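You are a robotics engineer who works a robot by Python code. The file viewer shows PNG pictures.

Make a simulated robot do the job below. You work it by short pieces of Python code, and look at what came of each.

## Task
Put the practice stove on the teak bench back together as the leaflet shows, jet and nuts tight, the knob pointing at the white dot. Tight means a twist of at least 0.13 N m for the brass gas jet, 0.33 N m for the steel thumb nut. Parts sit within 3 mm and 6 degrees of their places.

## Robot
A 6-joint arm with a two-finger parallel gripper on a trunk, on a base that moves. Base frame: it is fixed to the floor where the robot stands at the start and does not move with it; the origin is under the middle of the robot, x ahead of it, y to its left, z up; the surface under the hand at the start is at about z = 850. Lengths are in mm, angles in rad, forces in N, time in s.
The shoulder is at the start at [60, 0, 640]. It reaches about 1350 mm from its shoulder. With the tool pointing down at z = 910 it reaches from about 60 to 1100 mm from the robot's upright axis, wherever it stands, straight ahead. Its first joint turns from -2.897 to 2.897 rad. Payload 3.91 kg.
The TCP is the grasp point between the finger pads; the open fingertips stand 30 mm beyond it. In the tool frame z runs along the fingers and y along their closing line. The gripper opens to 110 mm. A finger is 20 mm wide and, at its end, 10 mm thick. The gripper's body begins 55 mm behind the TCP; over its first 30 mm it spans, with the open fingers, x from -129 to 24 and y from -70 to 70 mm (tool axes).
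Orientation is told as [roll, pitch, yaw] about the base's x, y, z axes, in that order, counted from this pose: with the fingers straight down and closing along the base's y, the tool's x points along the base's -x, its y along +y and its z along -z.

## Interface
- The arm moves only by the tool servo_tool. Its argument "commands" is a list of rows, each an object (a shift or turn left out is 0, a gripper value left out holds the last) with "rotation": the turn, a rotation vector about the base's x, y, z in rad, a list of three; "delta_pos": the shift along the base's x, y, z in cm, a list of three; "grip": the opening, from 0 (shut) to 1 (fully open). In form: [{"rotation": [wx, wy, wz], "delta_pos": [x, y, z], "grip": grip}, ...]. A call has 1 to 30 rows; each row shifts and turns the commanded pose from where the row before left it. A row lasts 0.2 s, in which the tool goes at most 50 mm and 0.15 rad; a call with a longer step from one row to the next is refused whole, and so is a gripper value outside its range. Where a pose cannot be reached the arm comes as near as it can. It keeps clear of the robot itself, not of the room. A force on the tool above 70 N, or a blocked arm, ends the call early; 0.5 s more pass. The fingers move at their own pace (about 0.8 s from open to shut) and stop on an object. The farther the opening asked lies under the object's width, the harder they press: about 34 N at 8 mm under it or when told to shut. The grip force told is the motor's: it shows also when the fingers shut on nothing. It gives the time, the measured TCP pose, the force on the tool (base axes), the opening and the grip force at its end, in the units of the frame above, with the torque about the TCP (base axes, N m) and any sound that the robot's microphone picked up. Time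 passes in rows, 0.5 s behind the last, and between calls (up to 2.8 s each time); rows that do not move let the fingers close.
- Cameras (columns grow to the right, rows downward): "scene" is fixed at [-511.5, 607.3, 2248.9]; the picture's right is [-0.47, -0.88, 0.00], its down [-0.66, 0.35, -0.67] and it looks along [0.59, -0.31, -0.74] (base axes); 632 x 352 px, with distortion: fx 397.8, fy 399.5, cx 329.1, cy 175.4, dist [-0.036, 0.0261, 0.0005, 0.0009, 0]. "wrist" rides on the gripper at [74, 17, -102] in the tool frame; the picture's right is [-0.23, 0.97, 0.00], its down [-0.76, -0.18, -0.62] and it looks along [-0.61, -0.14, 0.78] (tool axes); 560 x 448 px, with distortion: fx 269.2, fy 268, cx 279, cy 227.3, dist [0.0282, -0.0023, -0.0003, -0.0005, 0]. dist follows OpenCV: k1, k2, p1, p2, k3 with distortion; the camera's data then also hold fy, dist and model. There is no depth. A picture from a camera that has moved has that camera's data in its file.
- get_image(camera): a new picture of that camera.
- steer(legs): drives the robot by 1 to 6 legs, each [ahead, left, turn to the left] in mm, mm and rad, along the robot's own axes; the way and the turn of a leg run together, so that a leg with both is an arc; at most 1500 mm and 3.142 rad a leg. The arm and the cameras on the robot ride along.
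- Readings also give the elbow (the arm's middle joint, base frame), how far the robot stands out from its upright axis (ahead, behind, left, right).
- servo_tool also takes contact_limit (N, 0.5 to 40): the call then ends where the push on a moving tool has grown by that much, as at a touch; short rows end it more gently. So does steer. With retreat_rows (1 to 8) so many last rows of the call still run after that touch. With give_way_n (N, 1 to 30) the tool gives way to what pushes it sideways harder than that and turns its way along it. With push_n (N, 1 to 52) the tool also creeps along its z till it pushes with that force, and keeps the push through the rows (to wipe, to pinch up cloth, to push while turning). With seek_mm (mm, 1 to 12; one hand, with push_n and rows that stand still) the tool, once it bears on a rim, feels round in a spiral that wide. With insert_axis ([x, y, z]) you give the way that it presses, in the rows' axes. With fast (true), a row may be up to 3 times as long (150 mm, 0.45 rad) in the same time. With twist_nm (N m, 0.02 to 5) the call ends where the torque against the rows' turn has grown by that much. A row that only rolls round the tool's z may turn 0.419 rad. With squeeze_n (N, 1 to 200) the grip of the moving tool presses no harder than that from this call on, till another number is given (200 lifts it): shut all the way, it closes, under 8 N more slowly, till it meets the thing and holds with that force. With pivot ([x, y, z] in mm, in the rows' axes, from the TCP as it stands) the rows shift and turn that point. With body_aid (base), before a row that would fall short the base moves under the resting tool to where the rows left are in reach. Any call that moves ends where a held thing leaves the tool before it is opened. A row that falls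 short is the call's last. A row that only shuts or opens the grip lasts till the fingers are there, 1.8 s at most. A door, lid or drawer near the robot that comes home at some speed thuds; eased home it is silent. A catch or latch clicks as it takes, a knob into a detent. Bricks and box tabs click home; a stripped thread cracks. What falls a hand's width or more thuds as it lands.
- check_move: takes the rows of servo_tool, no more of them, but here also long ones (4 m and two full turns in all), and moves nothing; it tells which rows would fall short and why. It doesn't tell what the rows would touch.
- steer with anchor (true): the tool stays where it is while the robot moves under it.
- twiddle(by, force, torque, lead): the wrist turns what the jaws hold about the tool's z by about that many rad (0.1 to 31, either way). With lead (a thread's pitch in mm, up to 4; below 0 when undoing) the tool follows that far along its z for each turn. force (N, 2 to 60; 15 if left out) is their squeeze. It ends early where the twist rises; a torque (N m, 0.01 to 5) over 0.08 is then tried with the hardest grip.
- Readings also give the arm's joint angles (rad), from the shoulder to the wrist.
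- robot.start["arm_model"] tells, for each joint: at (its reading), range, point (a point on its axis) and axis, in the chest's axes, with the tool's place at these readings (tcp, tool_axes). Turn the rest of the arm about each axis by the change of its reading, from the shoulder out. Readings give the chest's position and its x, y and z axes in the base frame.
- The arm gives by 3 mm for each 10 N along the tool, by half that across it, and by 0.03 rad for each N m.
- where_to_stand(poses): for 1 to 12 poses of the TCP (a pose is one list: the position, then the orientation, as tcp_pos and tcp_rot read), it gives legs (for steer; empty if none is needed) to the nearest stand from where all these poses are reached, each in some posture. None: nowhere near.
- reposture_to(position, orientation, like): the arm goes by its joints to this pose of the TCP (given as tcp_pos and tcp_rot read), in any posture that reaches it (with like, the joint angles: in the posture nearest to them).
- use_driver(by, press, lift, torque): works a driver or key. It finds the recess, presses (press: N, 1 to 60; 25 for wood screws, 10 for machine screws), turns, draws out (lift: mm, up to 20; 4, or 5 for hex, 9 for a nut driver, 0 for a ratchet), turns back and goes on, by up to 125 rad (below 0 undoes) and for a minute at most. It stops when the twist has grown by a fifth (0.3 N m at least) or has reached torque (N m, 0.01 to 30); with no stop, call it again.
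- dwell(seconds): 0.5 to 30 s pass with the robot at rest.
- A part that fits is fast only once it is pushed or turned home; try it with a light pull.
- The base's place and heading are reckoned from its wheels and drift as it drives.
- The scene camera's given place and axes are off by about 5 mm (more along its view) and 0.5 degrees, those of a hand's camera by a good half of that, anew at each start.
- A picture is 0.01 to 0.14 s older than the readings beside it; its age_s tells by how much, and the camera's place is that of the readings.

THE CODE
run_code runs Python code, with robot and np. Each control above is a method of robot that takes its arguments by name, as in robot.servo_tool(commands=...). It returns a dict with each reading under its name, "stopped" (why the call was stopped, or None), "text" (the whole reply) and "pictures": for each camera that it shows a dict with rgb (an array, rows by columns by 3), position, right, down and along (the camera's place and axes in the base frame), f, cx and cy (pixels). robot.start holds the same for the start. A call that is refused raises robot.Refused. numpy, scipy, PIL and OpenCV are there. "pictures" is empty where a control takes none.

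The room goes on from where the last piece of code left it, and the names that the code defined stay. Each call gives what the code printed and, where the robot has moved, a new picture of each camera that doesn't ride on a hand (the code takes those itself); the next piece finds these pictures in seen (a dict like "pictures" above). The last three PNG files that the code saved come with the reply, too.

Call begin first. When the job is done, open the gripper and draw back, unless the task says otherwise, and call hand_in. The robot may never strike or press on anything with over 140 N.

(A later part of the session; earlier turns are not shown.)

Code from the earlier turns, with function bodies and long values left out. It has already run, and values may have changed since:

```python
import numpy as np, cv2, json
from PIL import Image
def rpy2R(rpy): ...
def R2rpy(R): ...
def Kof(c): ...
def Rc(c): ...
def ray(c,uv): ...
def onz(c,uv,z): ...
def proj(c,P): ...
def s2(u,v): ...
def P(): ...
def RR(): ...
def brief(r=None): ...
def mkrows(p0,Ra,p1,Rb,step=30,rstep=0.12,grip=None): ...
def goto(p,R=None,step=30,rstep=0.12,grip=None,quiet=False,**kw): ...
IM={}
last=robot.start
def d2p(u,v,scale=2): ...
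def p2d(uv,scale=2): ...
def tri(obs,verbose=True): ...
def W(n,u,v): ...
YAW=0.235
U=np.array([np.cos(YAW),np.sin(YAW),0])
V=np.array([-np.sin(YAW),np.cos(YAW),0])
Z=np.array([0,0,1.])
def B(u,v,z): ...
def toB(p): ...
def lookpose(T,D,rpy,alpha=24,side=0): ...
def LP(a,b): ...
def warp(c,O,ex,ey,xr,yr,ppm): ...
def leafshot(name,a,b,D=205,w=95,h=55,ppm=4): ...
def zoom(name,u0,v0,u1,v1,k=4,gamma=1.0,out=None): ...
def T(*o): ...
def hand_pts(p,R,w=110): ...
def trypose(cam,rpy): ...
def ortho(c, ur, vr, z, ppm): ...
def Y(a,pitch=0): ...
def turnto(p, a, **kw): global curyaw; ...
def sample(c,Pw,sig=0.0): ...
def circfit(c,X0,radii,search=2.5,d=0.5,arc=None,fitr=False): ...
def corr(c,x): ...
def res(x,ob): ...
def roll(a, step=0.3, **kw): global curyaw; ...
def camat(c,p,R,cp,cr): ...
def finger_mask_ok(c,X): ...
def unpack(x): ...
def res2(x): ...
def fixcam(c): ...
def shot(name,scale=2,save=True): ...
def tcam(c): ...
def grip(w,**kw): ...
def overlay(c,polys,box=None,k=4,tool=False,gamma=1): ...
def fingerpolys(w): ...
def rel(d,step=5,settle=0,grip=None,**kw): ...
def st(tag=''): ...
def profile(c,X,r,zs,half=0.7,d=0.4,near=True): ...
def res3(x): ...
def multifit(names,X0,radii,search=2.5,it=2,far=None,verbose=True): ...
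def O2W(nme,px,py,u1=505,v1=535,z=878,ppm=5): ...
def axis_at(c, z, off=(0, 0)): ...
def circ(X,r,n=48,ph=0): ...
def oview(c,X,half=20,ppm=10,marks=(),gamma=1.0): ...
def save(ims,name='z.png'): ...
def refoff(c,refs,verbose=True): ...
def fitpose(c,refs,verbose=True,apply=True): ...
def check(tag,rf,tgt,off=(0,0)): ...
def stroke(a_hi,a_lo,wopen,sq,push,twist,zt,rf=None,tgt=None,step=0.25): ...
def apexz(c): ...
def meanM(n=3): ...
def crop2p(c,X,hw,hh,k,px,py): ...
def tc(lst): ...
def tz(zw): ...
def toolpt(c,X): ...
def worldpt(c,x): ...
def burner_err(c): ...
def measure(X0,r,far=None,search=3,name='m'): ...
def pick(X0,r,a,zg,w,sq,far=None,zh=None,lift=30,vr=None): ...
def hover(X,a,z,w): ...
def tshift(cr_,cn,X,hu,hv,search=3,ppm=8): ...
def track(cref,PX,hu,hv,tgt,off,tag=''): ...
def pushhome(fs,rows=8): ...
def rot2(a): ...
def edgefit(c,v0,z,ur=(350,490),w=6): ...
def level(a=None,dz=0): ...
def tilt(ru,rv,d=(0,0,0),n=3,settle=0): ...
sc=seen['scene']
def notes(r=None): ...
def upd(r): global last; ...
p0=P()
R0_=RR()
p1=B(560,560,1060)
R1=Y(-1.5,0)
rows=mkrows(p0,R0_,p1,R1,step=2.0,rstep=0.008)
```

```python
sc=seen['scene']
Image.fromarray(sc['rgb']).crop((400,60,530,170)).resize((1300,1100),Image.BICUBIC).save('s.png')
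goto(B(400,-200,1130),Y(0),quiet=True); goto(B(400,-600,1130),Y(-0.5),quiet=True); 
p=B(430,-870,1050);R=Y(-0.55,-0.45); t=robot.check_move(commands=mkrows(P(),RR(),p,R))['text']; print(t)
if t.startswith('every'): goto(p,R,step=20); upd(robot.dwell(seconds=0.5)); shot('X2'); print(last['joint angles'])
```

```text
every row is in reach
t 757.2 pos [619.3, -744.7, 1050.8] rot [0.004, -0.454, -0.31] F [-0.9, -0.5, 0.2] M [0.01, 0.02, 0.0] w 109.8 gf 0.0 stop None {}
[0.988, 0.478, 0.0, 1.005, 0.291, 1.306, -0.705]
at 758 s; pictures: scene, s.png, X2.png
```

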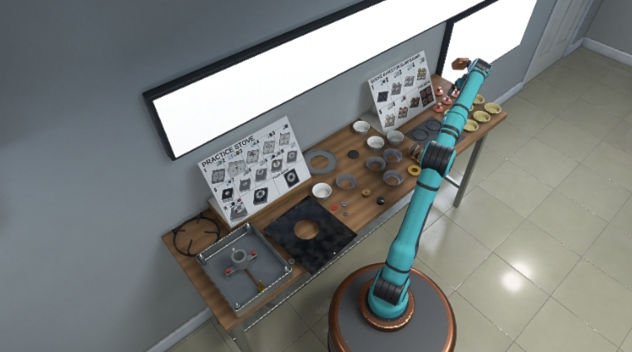

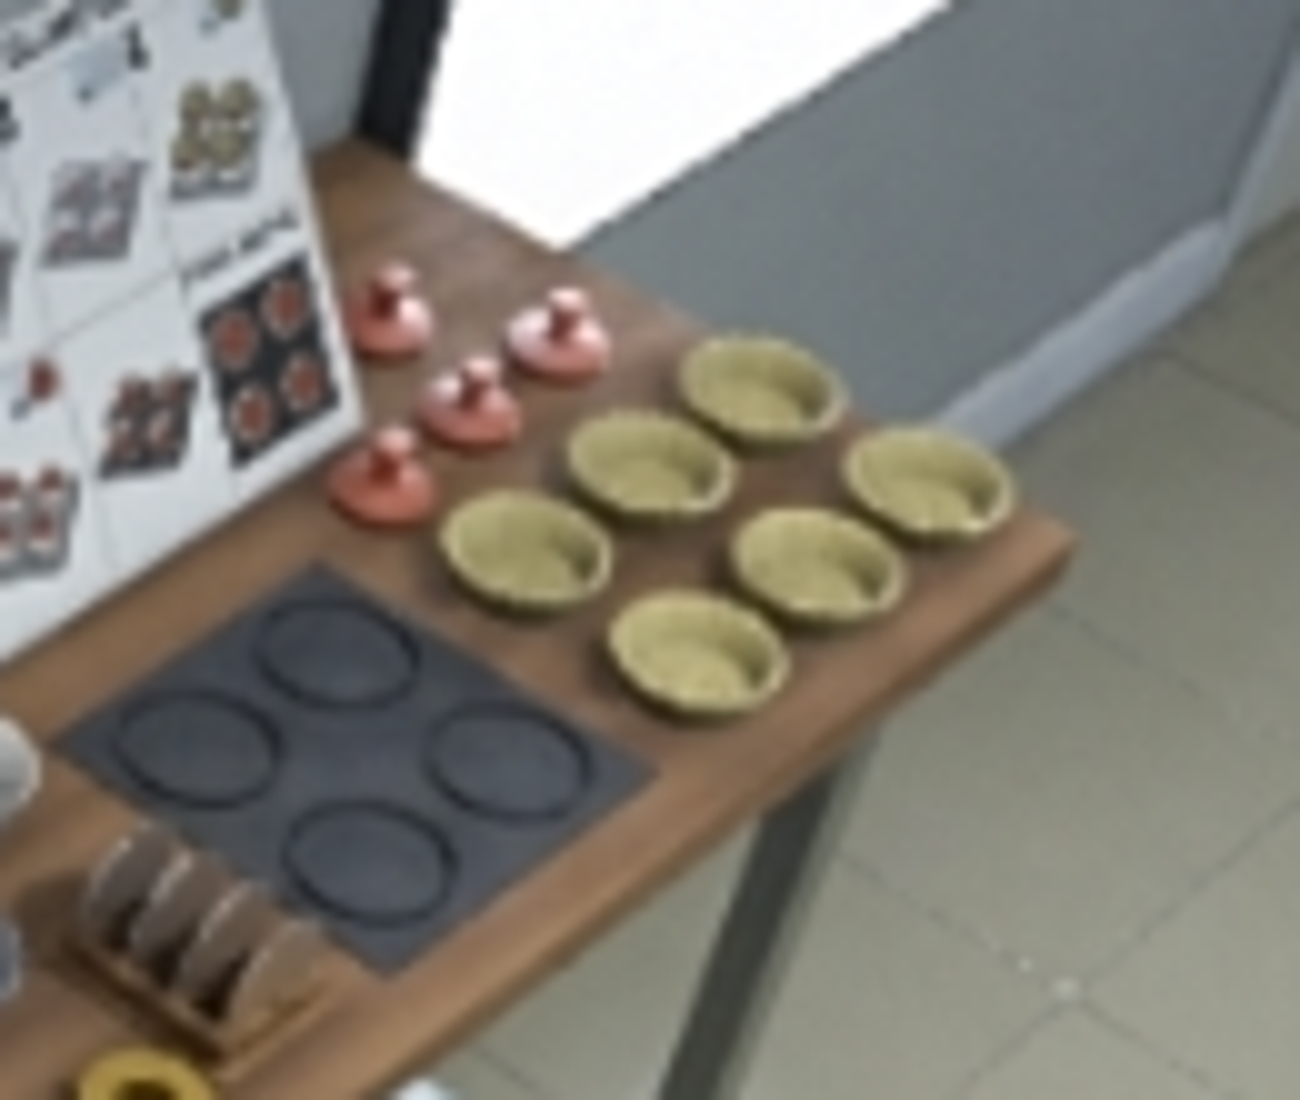

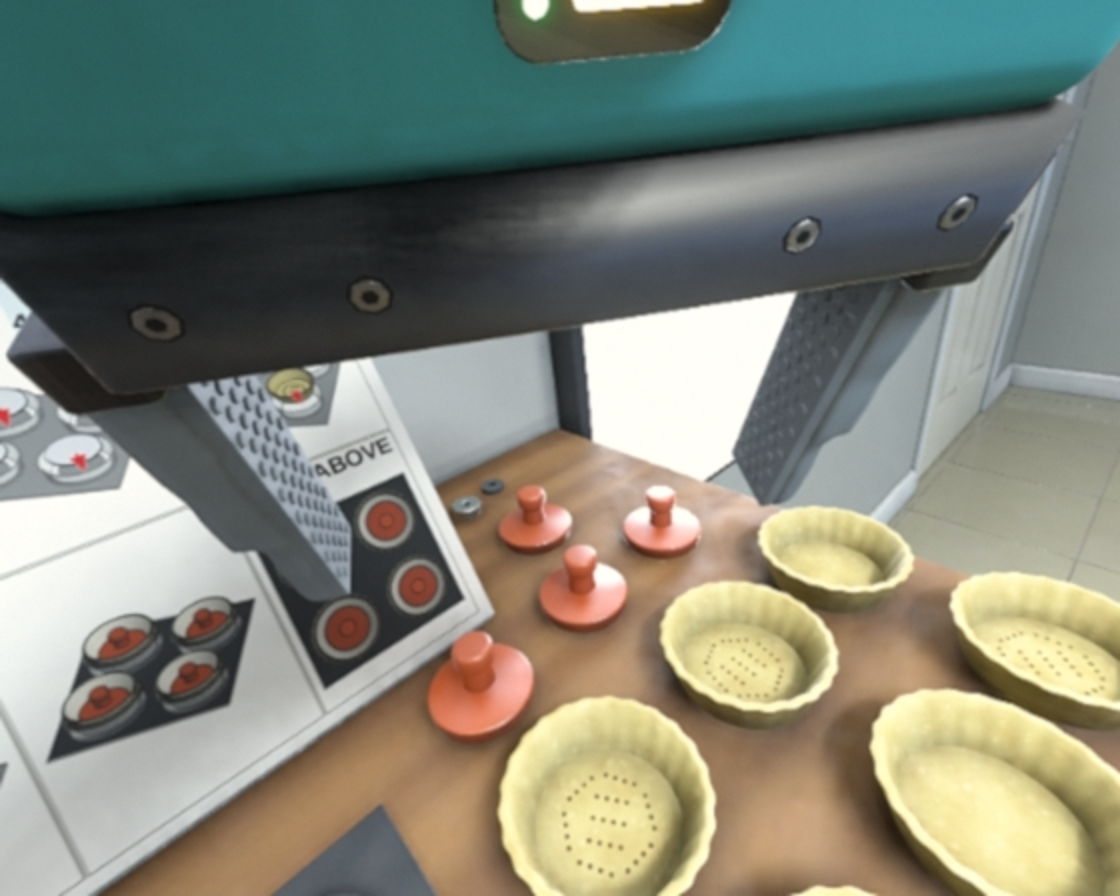

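```python
c=IM['X2']
for n_,(u,v,z) in dict(nut=(466,504,862),washer=(491,485,855),leafBR=(494,614,852),corner=(559,429,850),wall=(440,485,850),p1=(535,528,853),p2=(583,597,853),p3=(661,531,853),p4=(481,692,853)).items(): print(n_,toB(onz(c,d2p(u,v),z)).round(0))
print('pusher top');T(('X2',580,555),('V5',681,381));T(('X2',472,644),('V5',574,408),('V4',712,381))
print('leaf corner');T(('X2',494,614),('V5',606,385),('V4',729,365))
goto(B(400,-600,1130),Y(-0.3),step=20,quiet=True); goto(B(380,-150,1150),Y(0),quiet=True); curyaw=0; print(last['text'])
```

```text
nut [ 710. -990.  862.]
washer [  730. -1030.   855.]
leafBR [ 593. -932.  852.]
corner [  776. -1161.   850.]
wall [  780. -1003.   850.]
p1 [  645. -1013.   853.]
p2 [ 557. -981.  853.]
p3 [  563. -1073.   853.]
p4 [ 548. -890.  853.]
pusher top
[ 557.1 -982.5  887.6] [[0.2, 0.0], [-0.1, -0.1]]
[ 546.1 -890.   891. ] [[-0.9, -0.0], [0.6, 0.5], [-0.1, -0.2]]
leaf corner
[ 580.6 -927.1  863.1] [[2.4, -0.1], [-1.2, 2.1], [-0.4, -2.8]]
clock: 765.8
tcp_pos: [404.5, -57.7, 1150.8]
tcp_rot: [0.002, -0.004, 0.24]
force: [0.4, 1.1, -0.1]
moment: [0.0, 0.0, -0.03]
width: 109.8
gripper_force: 0.0
joint angles: [0.166, -0.387, 0.0, 1.766, 0.002, 1.759, -0.405]
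elbow: [-119.3, 30.5, 1208.1]
joints allow a turn about the tool's z of: [3.316, -2.443]
robot x, y, heading: [2.3, 0.3, 0.002]
stands out: [536.0, 305.0, 305.0, 305.0]
chest position: [60.6, 0.4, 639.5]
chest axes: [[1.0, 0.0, -0.0011], [0.0, 1.0, 0.0], [0.0011, 0.0, 1.0]]
at 766 s; pictures: scene
```

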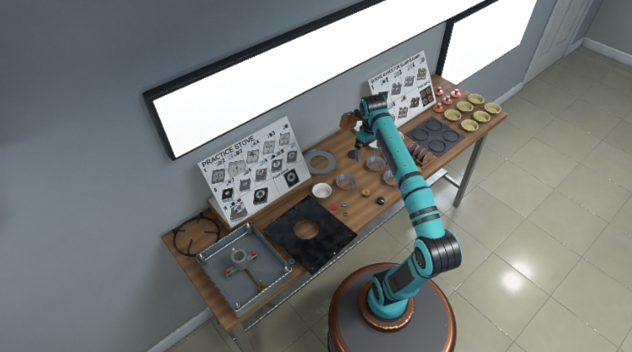

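```python
HOME=np.array(last['robot x, y, heading'])
def drive_to(xy,heading=None):
    x,y,h=last['robot x, y, heading']; d=np.asarray(xy[:2])-[x,y]
    leg=[float(d[0]*np.cos(h)+d[1]*np.sin(h)),float(-d[0]*np.sin(h)+d[1]*np.cos(h)),0.0 if heading is None else float(heading-h)]
    r=upd(robot.steer(legs=[leg])); print(r['robot x, y, heading'],r['stopped']); return r
drive_to(B(-5,-850,0)); st()
goto(B(520,-1060,1100),Y(0),quiet=True); upd(robot.dwell(seconds=0.5)); shot('Y0'); st()
```

```text
[183.7, -818.1, -0.012] None
 B [ 368.3 -990.7 1150.5] rot [ 0.001 -0.004 -0.01 ] F [-0.5  0.8  0.4] M [ 0.05 -0.    0.02] w 109.8 gf 0.0 | 
 B [  520.4 -1058.8  1100.1] rot [0.002 0.003 0.001] F [-0.2 -0.1 -0.4] M [ 0.01 -0.    0.  ] w 109.8 gf 0.0 |
at 773 s; pictures: scene, Y0.png
```

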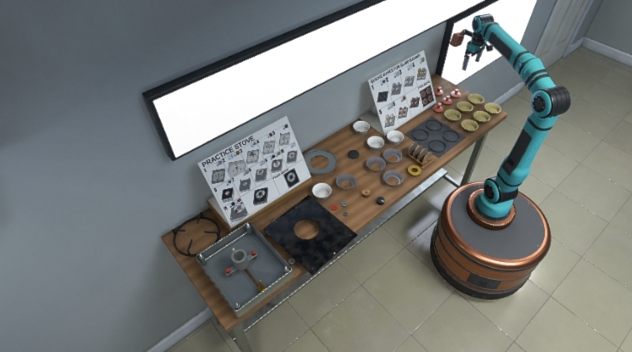

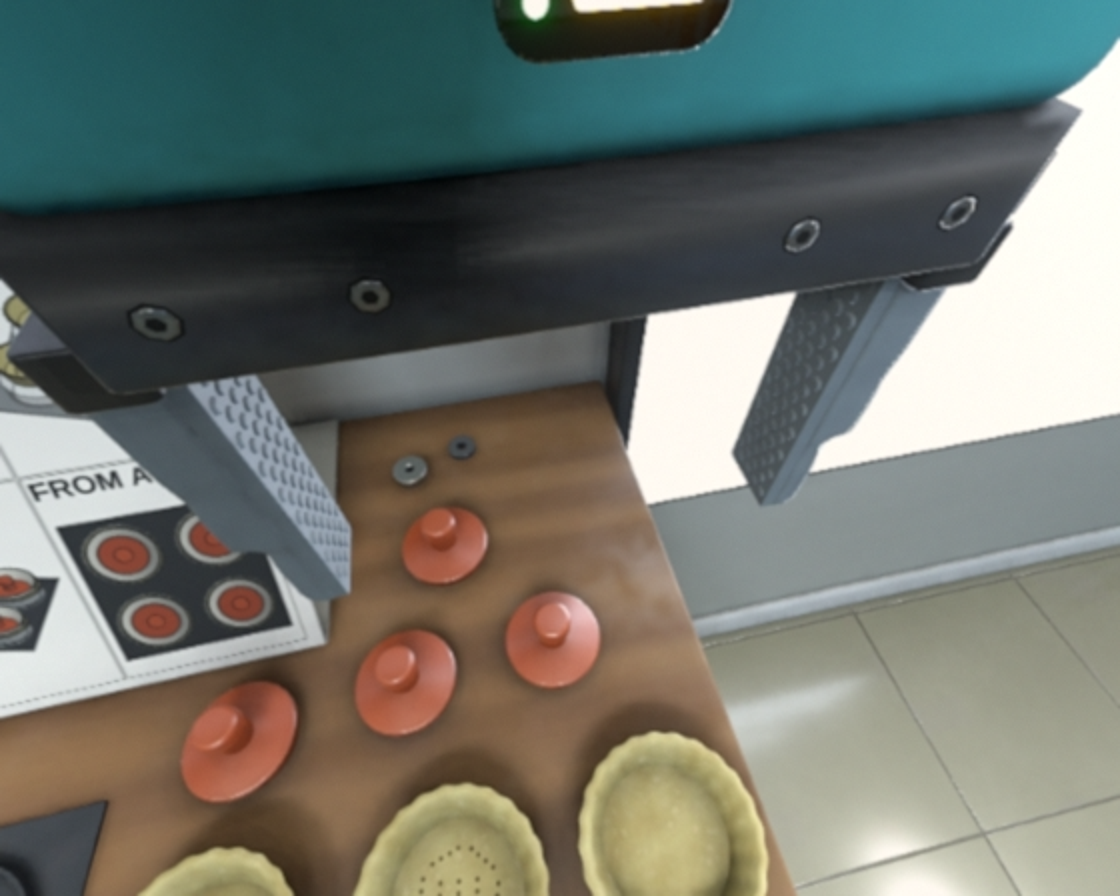

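```python
goto(B(400,-1060,1130),Y(0),quiet=True)
r=upd(robot.steer(legs=[[0,0,float(YAW-last['robot x, y, heading'][2])]])); print(r['robot x, y, heading'],r['stopped']); st()
goto(B(400,-1060,1130),Y(0),quiet=True); goto(B(560,-1070,1080),Y(0),quiet=True); upd(robot.dwell(seconds=0.5)); shot('Y1',save=False); st(); print(last['stands out'],toB(np.r_[last['robot x, y, heading'][:2],0]))
turnto(B(560,-1120,1080),1.2); goto(B(640,-1120,1060),Y(1.2),quiet=True); upd(robot.dwell(seconds=0.5)); shot('Y2'); st(); print(last['stands out'])
Image.fromarray(IM['Y1']['rgb']).rotate(180).resize((1120,896),Image.BICUBIC).save('Y1.png')
```

```text
[188.5, -815.9, 0.24] None
 B [ 443.5 -952.9 1129.4] rot [-0.004 -0.004  0.253] F [0.4 0.5 0.1] M [-0.01 -0.03  0.02] w 109.8 gf 0.1 | 
 B [  561.6 -1068.7  1082.5] rot [-0.002  0.003 -0.007] F [ 0.   0.5 -0.1] M [0.   0.01 0.  ] w 109.8 gf 0.0 | 
[702.0, 305.0, 305.0, 305.0] [  -6.65763854 -837.36535386    0.        ]
 B [  641.1 -1119.8  1059.2] rot [2.000e-03 1.000e-03 1.197e+00] F [0.  0.9 0.4] M [ 0.01 -0.02  0.03] w 109.8 gf 0.0 | 
[723.0, 305.0, 305.0, 374.0]
at 784 s; pictures: scene, Y2.png, Y1.png
```

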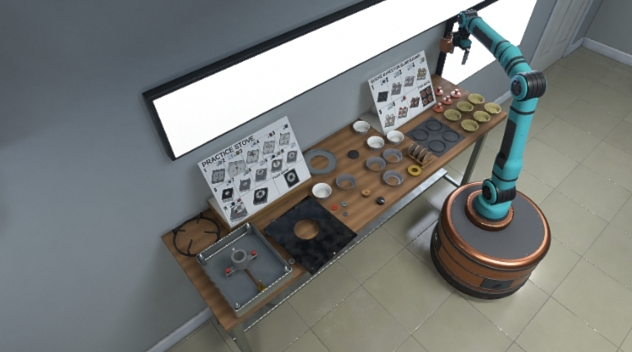

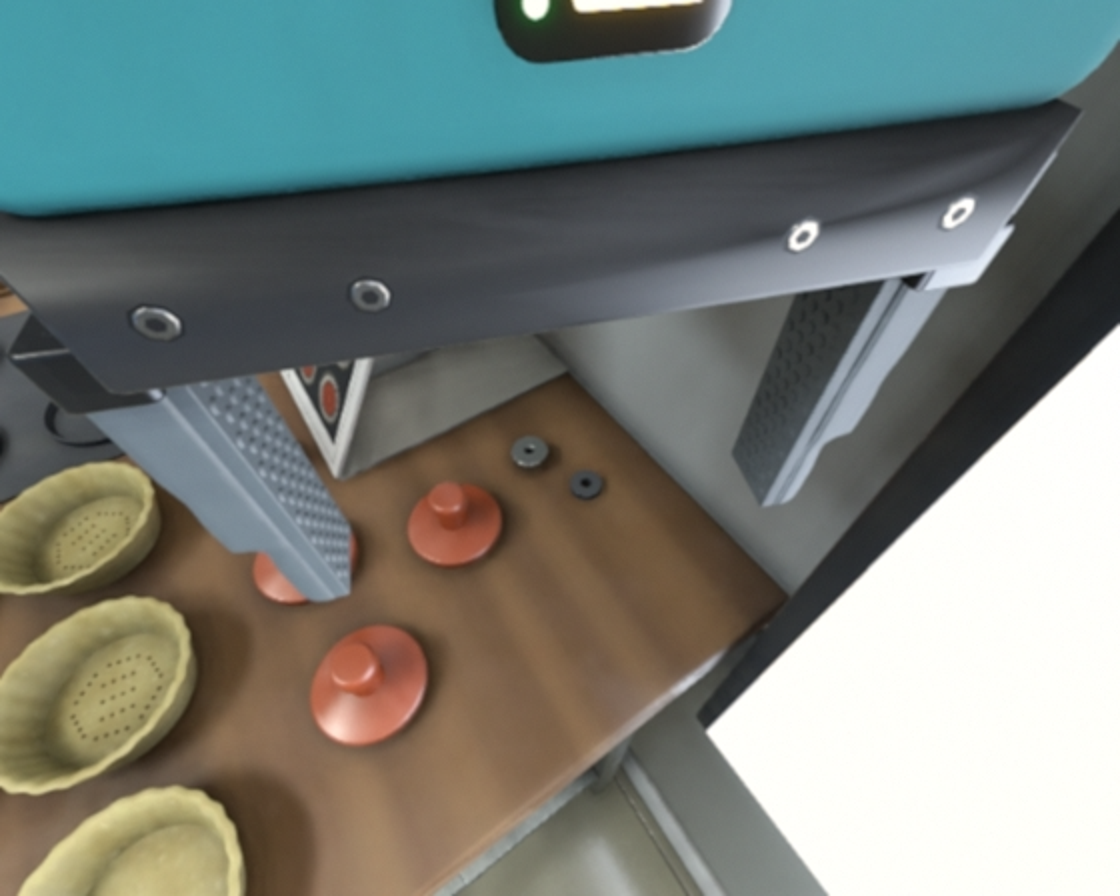

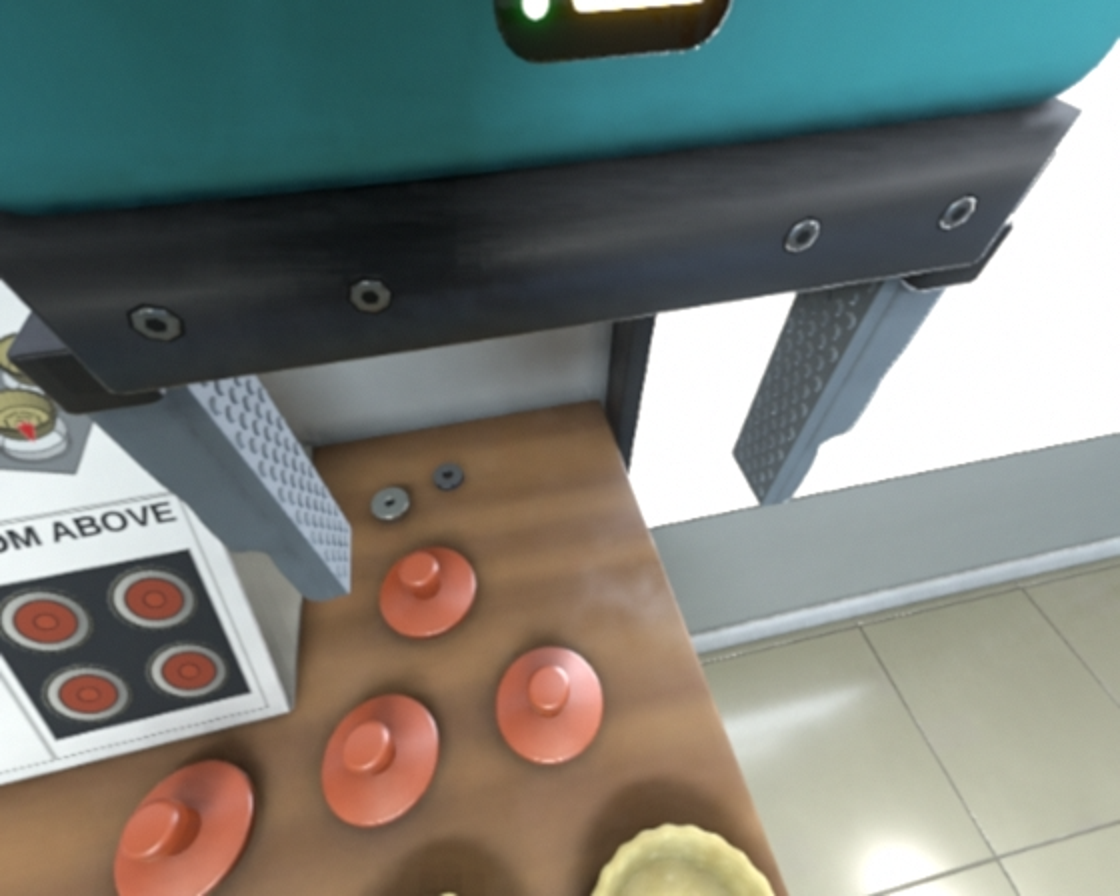

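```python
NUTF=T(('Y1',389,502),('Y2',529,450)); WASF=T(('Y1',448,475),('Y2',586,483))
print('leaf front corner');T(('Y1',292,711),('Y2',340,481)); print('leaf base back');T(('Y1',312,449),('Y2',568,372)); print('bench corner');T(('Y1',600,402),('Y2',788,596))
print('pusher top');T(('Y1',419,567),('Y2',446,494)); print('frame bottom',toB(onz(IM['Y2'],d2p(698,716),500)).round(0))
c=IM['Y1']
for u,v in((178,500),(230,595),(95,365)):
    d=ray(c,d2p(u,v))[0]; t=(-932-c['position']@V)/(d@V); print('edge',toB(c['position']+t*d).round(0))
def ext(): 
    x,y,h=last['robot x, y, heading']; return last['stands out'][0]-((P()[0]-x)*np.cos(h)+(P()[1]-y)*np.sin(h))
goto(B(540,-1100,1100),Y(1.2),quiet=True); curyaw=1.2
for a in (1.57,1.9,2.2,2.5,2.8,3.14):
    turnto(B(540,-1100,1100),a,grip=36/110); print(a,round(ext()),last['joint angles'][-1])
for pt in (0.15,0.3,0.45):
    goto(B(540,-1100,1100),Y(3.14,pt),quiet=True); print('pitch',pt,round(ext()))
goto(B(540,-1100,1100),Y(3.14),quiet=True)
```

```text
[ 709.2 -982.6  862.4] [[0.2, 0.2], [0.1, -0.2]]
[  728.3 -1023.9   855. ] [[-0.1, -0.1], [-0.0, 0.1]]
leaf front corner
[ 591.8 -922.4  849.9] [[-0.2, -0.2], [-0.1, 0.2]]
leaf base back
[ 784.1 -922.9  847.8] [[-0.4, -0.6], [-0.2, 0.6]]
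bench corner
[  780.  -1154.8   848.1] [[-1.3, -1.5], [-0.7, 2.7]]
pusher top
[  639.9 -1003.7   892.9] [[-0.7, -0.8], [-0.3, 1.0]]
frame bottom [  797. -1156.   500.]
edge [ 635. -932.  999.]
edge [ 615. -932.  951.]
edge [ 654. -932. 1054.]
1.57 60 -2.077
1.9 64 -2.391
2.2 63 -2.695
2.5 75 -2.995
   NOTE: ['out of reach, approached as far as the arm can: row 1 (row 1: joint 6 at its end (1 is at the shoulder); short by 1.0 mm and 0.087 rad)']
2.8 76 -3.012
   NOTE: ['out of reach, approached as far as the arm can: row 1 (row 1: joint 6 at its end (1 is at the shoulder); short by 1.0 mm and 0.122 rad)']
3.14 76 -3.011
   NOTE: ['out of reach, approached as far as the arm can: row 1 (row 1: joint 6 at its end (1 is at the shoulder); short by 1.0 mm and 0.105 rad)']
pitch 0.15 77
   NOTE: ['out of reach, approached as far as the arm can: row 1 (row 1: joint 6 at its end (1 is at the shoulder); short by 1.0 mm and 0.105 rad)']
pitch 0.3 77
   NOTE: ['out of reach, approached as far as the arm can: row 1 (row 1: joint 6 at its end (1 is at the shoulder); short by 2.0 mm and 0.105 rad)']
pitch 0.45 75
   NOTE: ['out of reach, approached as far as the arm can: row 1 (row 1: joint 6 at its end (1 is at the shoulder); short by 2.0 mm and 0.105 rad)']
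at 792 s; pictures: scene
```

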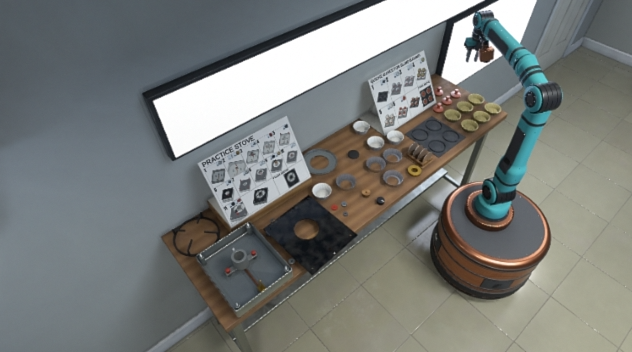

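```python
curyaw=last['tcp_rot'][2]-YAW
goto(B(540,-1100,1100),Y(2.3),quiet=True); curyaw=2.3
for a in (-1.57,-2.2,-3.14):
    turnto(B(540,-1100,1100),a); print(a,round(ext()),last['joint angles'][-1])
turnto(B(540,-1100,1100),-2.2)
for pt in (0.26,):
    R=Y(-2.2,pt); print('tool z',toB(R[:,2]).round(2)); goto(B(540,-1100,1100),R,quiet=True); print('pitch',pt,round(ext()),toB(RR()[:,2]).round(2))
```

```text
-1.57 60 1.086
-2.2 87 1.705
-3.14 103 2.646
tool z [ 0.15  0.21 -0.97]
pitch 0.26 64 [ 0.16  0.21 -0.97]
at 806 s; pictures: scene
```

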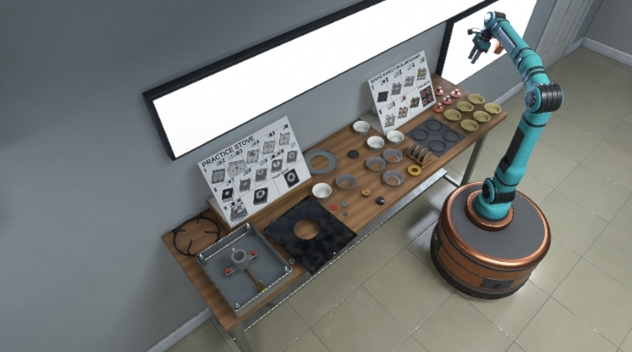

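```python
RN=Y(-2.2,0.26); curyaw=-2.2
PG=NUTF*[1,1,0]+Z*854.5-30*RN[:,2]; print(toB(PG))
away=B(-0.59,-0.81,0)
goto(PG+away*60+Z*110,RN,step=15,quiet=True,contact_limit=6); goto(PG+away*35+Z*45,RN,step=8,quiet=True,contact_limit=5)
goto(PG-RN[:,2]*28,RN,step=5,quiet=True,contact_limit=4); rel([0,0,0]); st(); print(ext()+toB(P())[0])
c,X,sc=measure(NUTF,[3.5],None,4,'Y3'); e=axis_at(c,854.5)-X*[1,1,0]-Z*854.5; print(toB(X),sc,toB(e).round(2))
save([overlay(c,[circ(X,13),circ(X,3.5)],(250,300,900,896),3)])
```

```text
[ 704.70325218 -988.82301897  883.49169934]
 B [ 700.  -995.9  910.4] rot [ 1.000e-03  2.630e-01 -2.194e+00] F [-0.6 -0.1  0.5] M [ 0.01 -0.01  0.01] w 35.7 gf 0.1 | 
766.8210029024306
[ 707.92881764 -983.05700849  862.44048431] 9.850003897895471 [ 1.19 -0.47  0.  ]
at 819 s; pictures: scene, z.png
```

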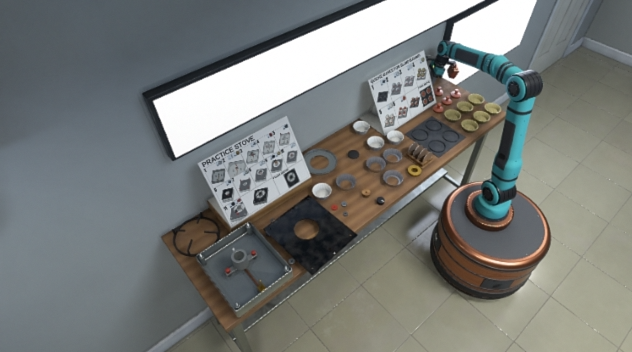

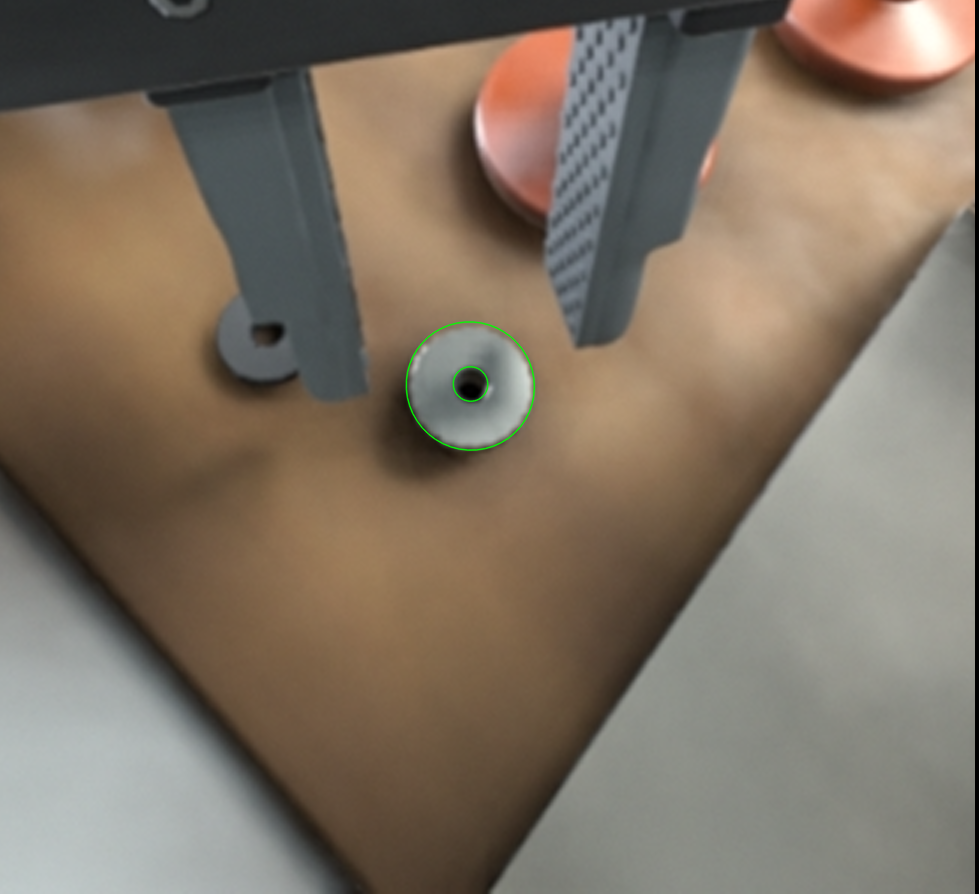

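```python
d=(c['p'][2]-883.7)/-RN[2,2]
rel(RN[:,2]*d-e,step=3,settle=1,contact_limit=4); st()
grip(0,squeeze_n=18); st('grip'); zg=P()[2]
rel(-RN[:,2]*28,step=4,contact_limit=5); rel(away*45+Z*20,step=8,contact_limit=5); rel(away*30+Z*60,step=15); st(); c=shot('Y4',save=False)
save([overlay(c,[],(400,380,760,680),4)])
```

```text
B [ 704.2 -988.3  884.1] rot [ 1.000e-03  2.630e-01 -2.194e+00] F [-0.1 -0.5 -0.2] M [0.02 0.01 0.03] w 35.7 gf 0.1 | 
grip B [ 704.4 -988.6  884. ] rot [-0.004  0.262 -2.193] F [-0.4 -0.5  0.1] M [ 0.01 -0.02  0.  ] w 23.9 gf 16.3 | 
 B [  654.9 -1054.9   990.9] rot [-0.004  0.262 -2.193] F [ 0.8 -0.1  0.4] M [0.01 0.03 0.02] w 23.9 gf 16.0 |
at 829 s; pictures: scene, z.png
```

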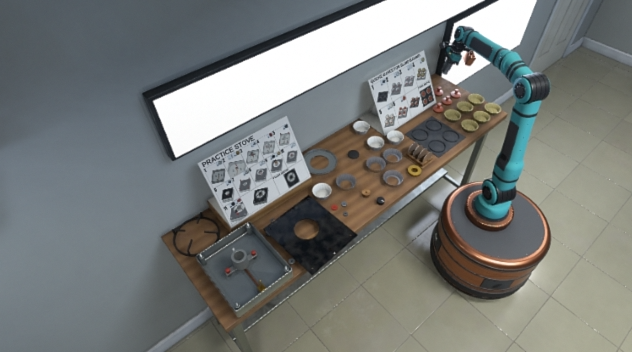

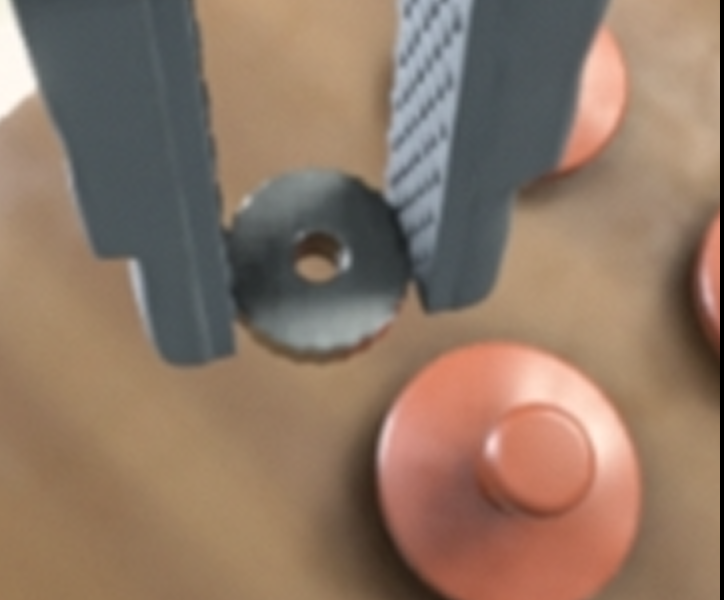

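```python
goto(B(450,-1060,1080),RN,step=20,quiet=True); RN2=Y(-1.9,0.26); curyaw=-1.9
SP=B(440,-235,854.5)-30*RN2[:,2]
goto(B(420,-600,1080),RN2,quiet=True); goto(SP*[1,1,0]+Z*1060,RN2,quiet=True); goto(SP+Z*70,RN2,step=15,quiet=True); st(); print(last['joint angles']); shot('Y5')
```

```text
B [ 437.4 -241.6  952.8] rot [ 1.000e-03  2.600e-01 -1.904e+00] F [-0.1  0.1  0.4] M [0.01 0.01 0.01] w 23.8 gf 16.0 | 
[-0.972, 0.106, 0.0, 1.677, 0.073, 1.105, 2.854]
at 841 s; pictures: scene, Y5.png
```

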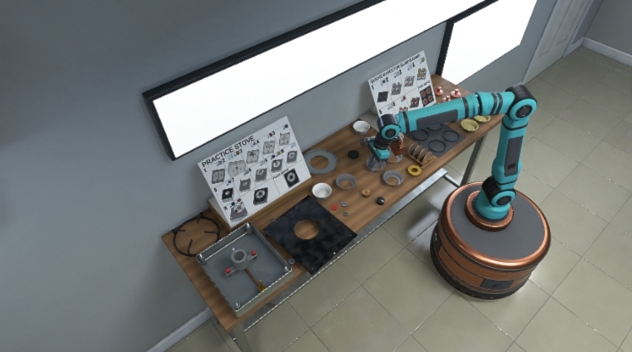

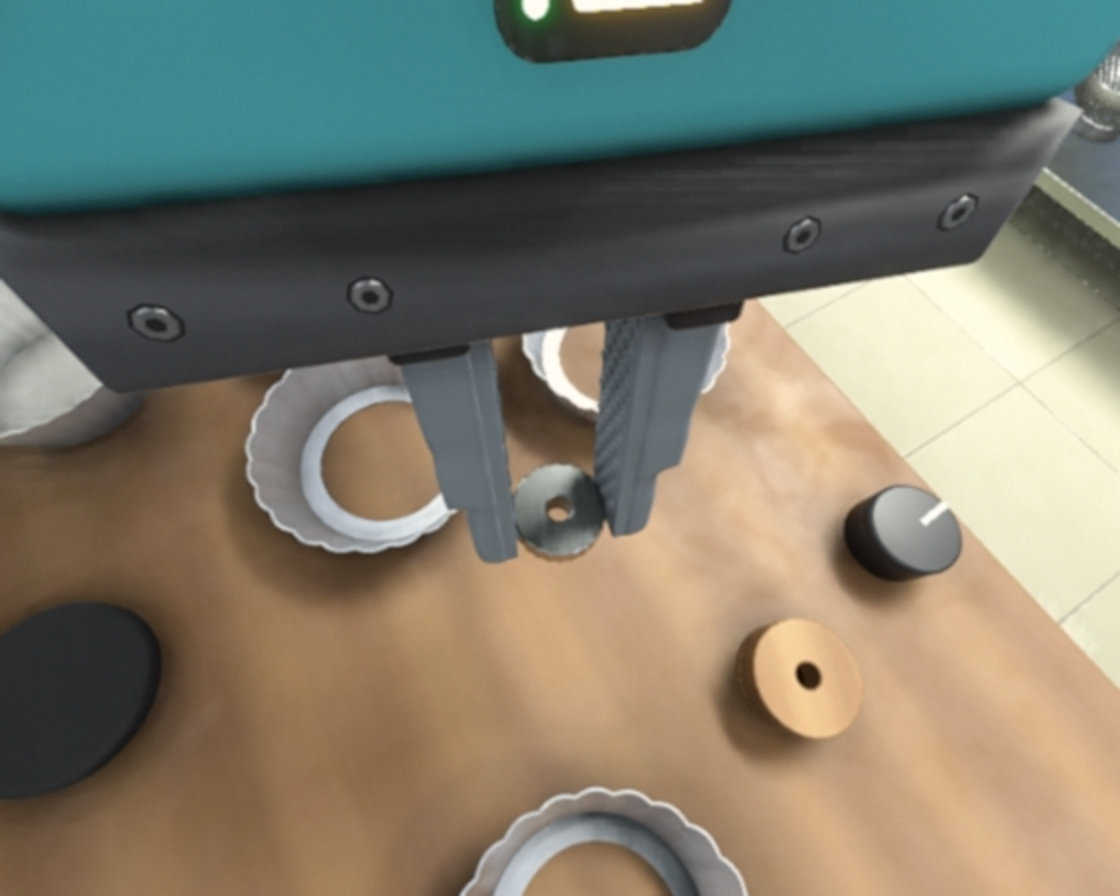

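```python
rel(B(0,12,892-P()[2]),step=10,settle=1); rel([0,0,884.0-P()[2]],step=1,contact_limit=2); st('set'); grip(36); rel(-RN2[:,2]*40,step=8); c=shot('Y6',save=False); i0=overlay(c,[],(300,400,860,860),2)
goto(B(430,-240,1080),Y(-1.57),quiet=True); curyaw=-1.57
goto(B(420,-700,1080),Y(-1.57),quiet=True); goto(B(480,-1075,1080),Y(-1.57),quiet=True,grip=58/110); goto(B(660,-1075,1000),Y(-1.57),step=15,quiet=True); st(); print(ext())
goto(B(705,-1060,925),Y(-1.57),step=8,quiet=True,contact_limit=5); rel([0,0,0]); st(); print(ext()+toB(P())[0])
c,X,sc=measure(WASF,[3.6],None,4,'Y7'); print(toB(X),sc)
save([i0,overlay(c,[circ(X,11),circ(X,3.5)],(100,300,1000,896),2)])
```

```text
set B [ 434.4 -231.5  885.1] rot [ 1.000e-03  2.600e-01 -1.904e+00] F [-0.4  0.1 -0.5] M [-0.01  0.05  0.  ] w 23.8 gf 16.0 | 
 B [  661.1 -1076.1  1000.1] rot [ 0.     0.    -1.567] F [-0.2  0.6  0.9] M [0.01 0.02 0.01] w 58.1 gf 0.0 | 
58.955688672968904
t 864.3 pos [923.4, -871.2, 939.7] rot [0.004, 0.0, -1.339] F [-1.5, -0.2, 0.8] M [-0.07, -0.07, -0.09] w 58.1 gf 0.1 stop stopped in row 11: the force on the tool changed by as much as was asked; the commanded pose now lies on the row's line, as far along as the tool got {}
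 B [  695.1 -1062.2   939.8] rot [ 0.006  0.    -1.572] F [-0.7  0.8  0.1] M [-0.08 -0.07 -0.06] w 58.1 gf 0.1 | 
755.0201374267604
[  727.18447869 -1023.63050815   854.993406  ] 9.035297530420877
at 865 s; pictures: scene, z.png
```

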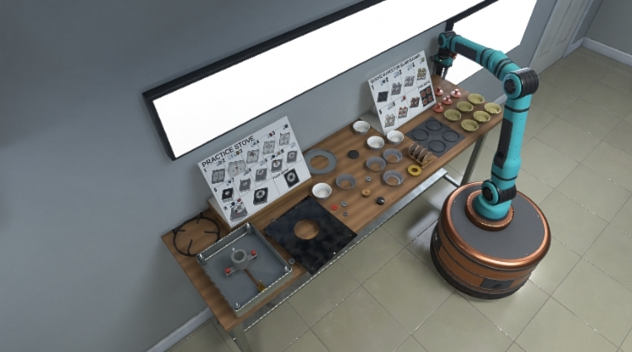

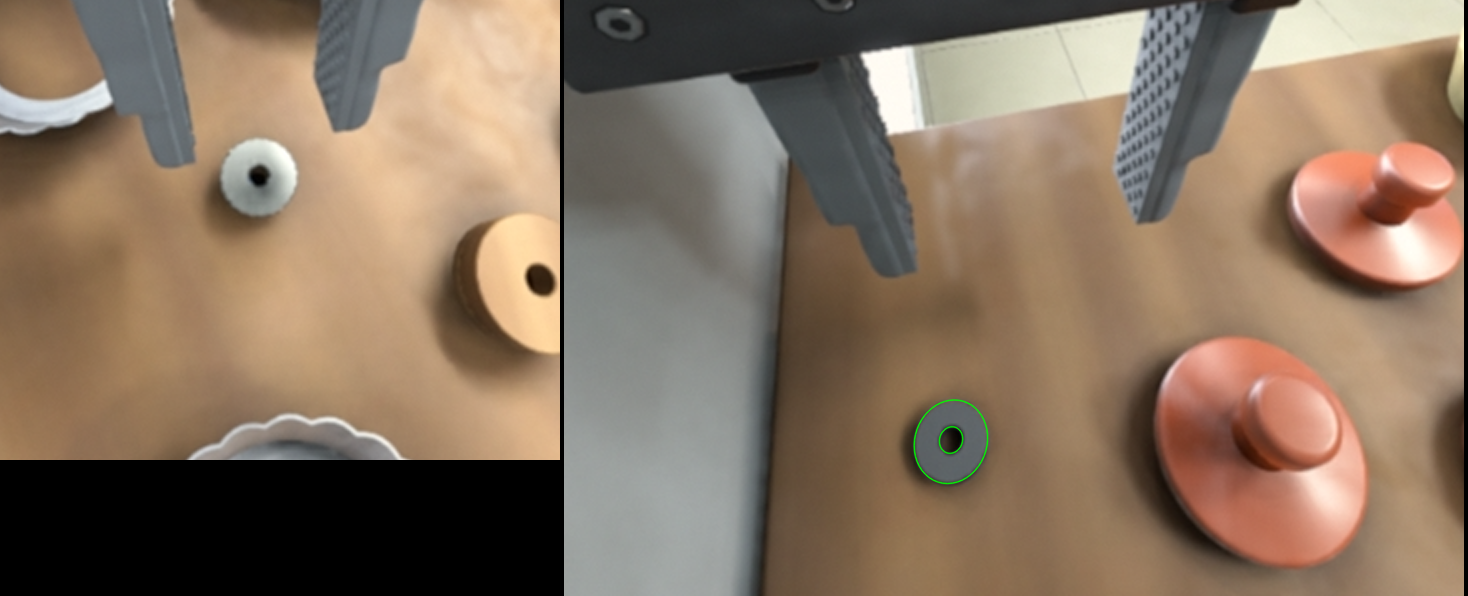

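```python
rel(B(-25,0,0),step=6); st()
turnto(B(670,-1050,940),-1.85); st(); print(ext())
c,X,sc=measure(WASF,[3.6],None,4,'Y8'); print(toB(X),sc)
# frame position from earlier pictures
print('frame outer edge / inner edge at bench height', toB(onz(IM['Y1'],d2p(628,470),850)).round(0), toB(onz(IM['Y2'],d2p(730,650),850)).round(0))
for k,pts in(('Y1',[(612,322),(655,315),(604,405),(630,470)]),('Y2',[(1120,195),(790,595),(1120,330),(705,728),(698,716)])):
    c_=IM[k]
    for u,v in pts:
        d=ray(c_,d2p(u,v))[0]; t=(-1160-c_['position']@V)/(d@V); t2=(783-c_['position']@U)/(d@U); print(k,u,v,toB(c_['position']+t*d).round(0),toB(c_['position']+t2*d).round(0))
```

```text
B [  672.8 -1062.1   939.5] rot [ 0.005  0.    -1.57 ] F [0.1 0.4 0. ] M [-0.01 -0.02  0.01] w 58.1 gf 0.0 | 
 B [  668.1 -1048.9   940.3] rot [-0.006  0.003 -1.848] F [-0.1  0.4  0.3] M [ 0.03  0.   -0.02] w 58.1 gf 0.0 | 
63.844941668487195
[  726.86589524 -1023.5825397    854.993406  ] 8.896940738120106
frame outer edge / inner edge at bench height [  704. -1156.   850.] [  730. -1157.   850.]
Y1 612 322 [  780. -1160.   931.] [  783. -1161.   928.]
Y1 655 315 [  712. -1160.   989.] [  783. -1194.   928.]
Y1 604 405 [  781. -1160.   841.] [  783. -1161.   838.]
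Y1 630 470 [  710. -1160.   841.] [  783. -1196.   729.]
Y2 1120 195 [  746. -1160.  1104.] [  783. -1154.  1091.]
Y2 790 595 [  747. -1160.   908.] [  783. -1154.   848.]
Y2 1120 330 [ 1030. -1160.   934.] [  783. -1174.  1063.]
Y2 705 728 [  901. -1160.   144.] [  783. -1170.   540.]
Y2 698 716 [  768. -1160.   597.] [  783. -1158.   546.]
at 867 s; pictures: scene
```

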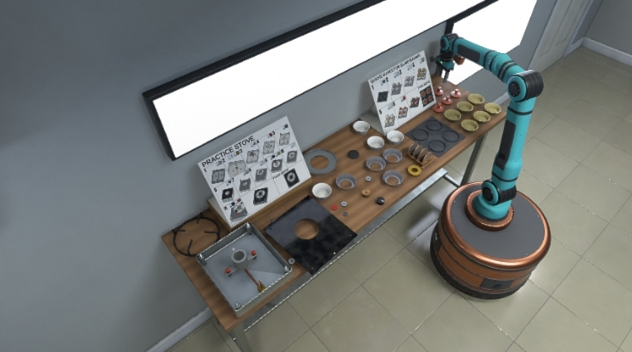

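```python
c7=IM['Y7']; print([toB(onz(c7,d2p(u,v),853)).round(0) for u,v in((691,700),(700,760),(715,655))])
turnto(B(680,-1030,925),-1.8); print(ext())
RW=Y(-1.8); PW=X*[1,1,0]-RW[:,1]*13+Z*881.3; print(toB(PW))
grip(54); goto(PW+Z*22,RW,step=4,quiet=True,contact_limit=3); rel([0,0,0]); st(); print(ext()+toB(P())[0])
c,X,sc=measure(X,[3.6],None,3,'Y9'); print(toolpt(c,X).round(1),sc)
fp=[np.array([axis_at(c,852,(x,s*y)) for x,y in((-10,27),(10,27),(10,37),(-10,37))]) for s in(-1,1)]
save([overlay(c,[circ(X,11)]+fp,(100,300,1000,896),3)])
```

```text
[array([  663., -1020.,   853.]), array([  666., -1004.,   853.]), array([  650., -1031.,   853.])]
62.37997868295179
[  714.20587604 -1020.62891246   881.3       ]
 B [  713.  -1022.    905.5] rot [-3.000e-03 -1.000e-03 -1.798e+00] F [-1.  -1.  -0.2] M [-0.   -0.02 -0.01] w 53.8 gf 0.0 | 
776.8995468969194
[ 1.2 13.4 50.2] 7.907901863858054
at 872 s; pictures: scene, z.png
```

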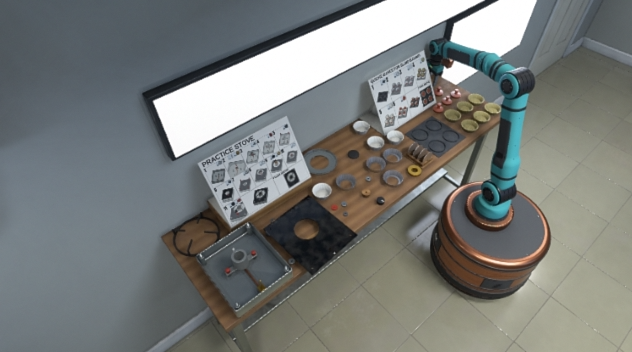

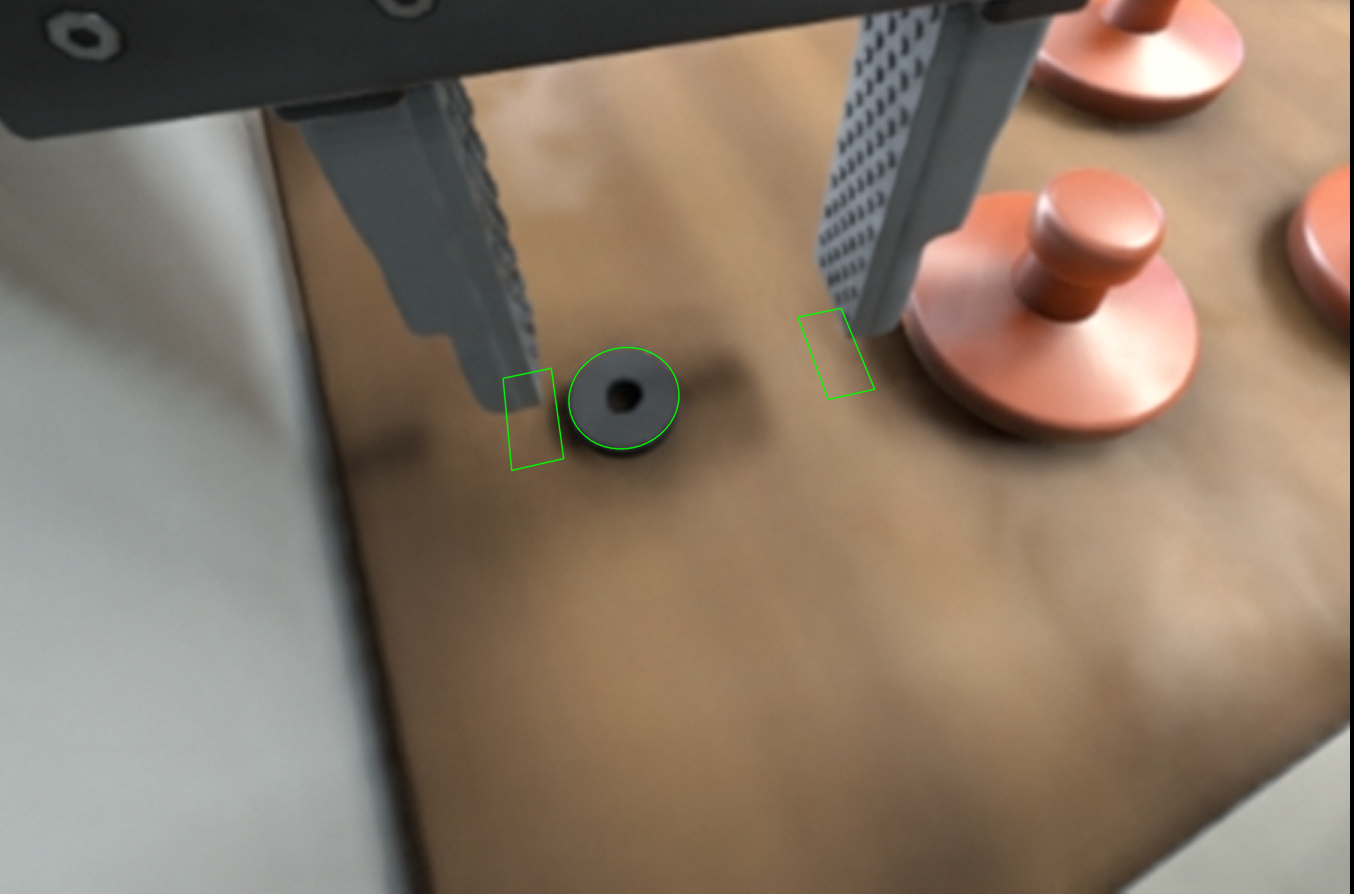

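```python
grip(58); rel(RR()[:,0]*1.0+Z*(885-c['p'][2]),step=3,settle=1,contact_limit=3); st(); c=shot('m',save=False)
rel(Z*(881.3-c['p'][2]),step=1,settle=1,contact_limit=3); st()
upd(robot.servo_tool(commands=[{'grip':w/110} for w in(50,46,42,38,34,30,26)],squeeze_n=12)); grip(0,squeeze_n=12); st('grip')
c=shot('Z0',save=False); zg=c['p'][2]; i0=overlay(c,[],(400,380,760,680),4)
rel([0,0,25],step=4,contact_limit=4); rel(B(-25,-20,15),step=6,contact_limit=4); rel(B(-30,-20,60),step=12,contact_limit=5); st(); c=shot('Z1',save=False)
save([i0,overlay(c,[],(400,380,760,680),4)])
```

```text
B [  713.9 -1021.2   885. ] rot [ 0.003  0.008 -1.805] F [-0.1 -0.4 -0.2] M [-0.    0.03 -0.03] w 57.9 gf 0.1 | 
 B [  713.7 -1021.1   882. ] rot [ 0.003  0.008 -1.805] F [0.3 0.4 0.3] M [-0.03 -0.   -0.02] w 57.9 gf 0.1 | 
grip B [  714.  -1020.5   880.4] rot [ 1.000e-03  4.000e-03 -1.808e+00] F [ 0.3 -0.3  0.1] M [-0.02  0.    0.03] w 21.0 gf 9.5 | 
 B [  659.7 -1061.4   981.8] rot [ 1.000e-03  5.000e-03 -1.808e+00] F [ 0.7  1.1 -0.2] M [ 0.03  0.   -0.01] w 21.0 gf 9.6 |
at 886 s; pictures: scene, z.png
```

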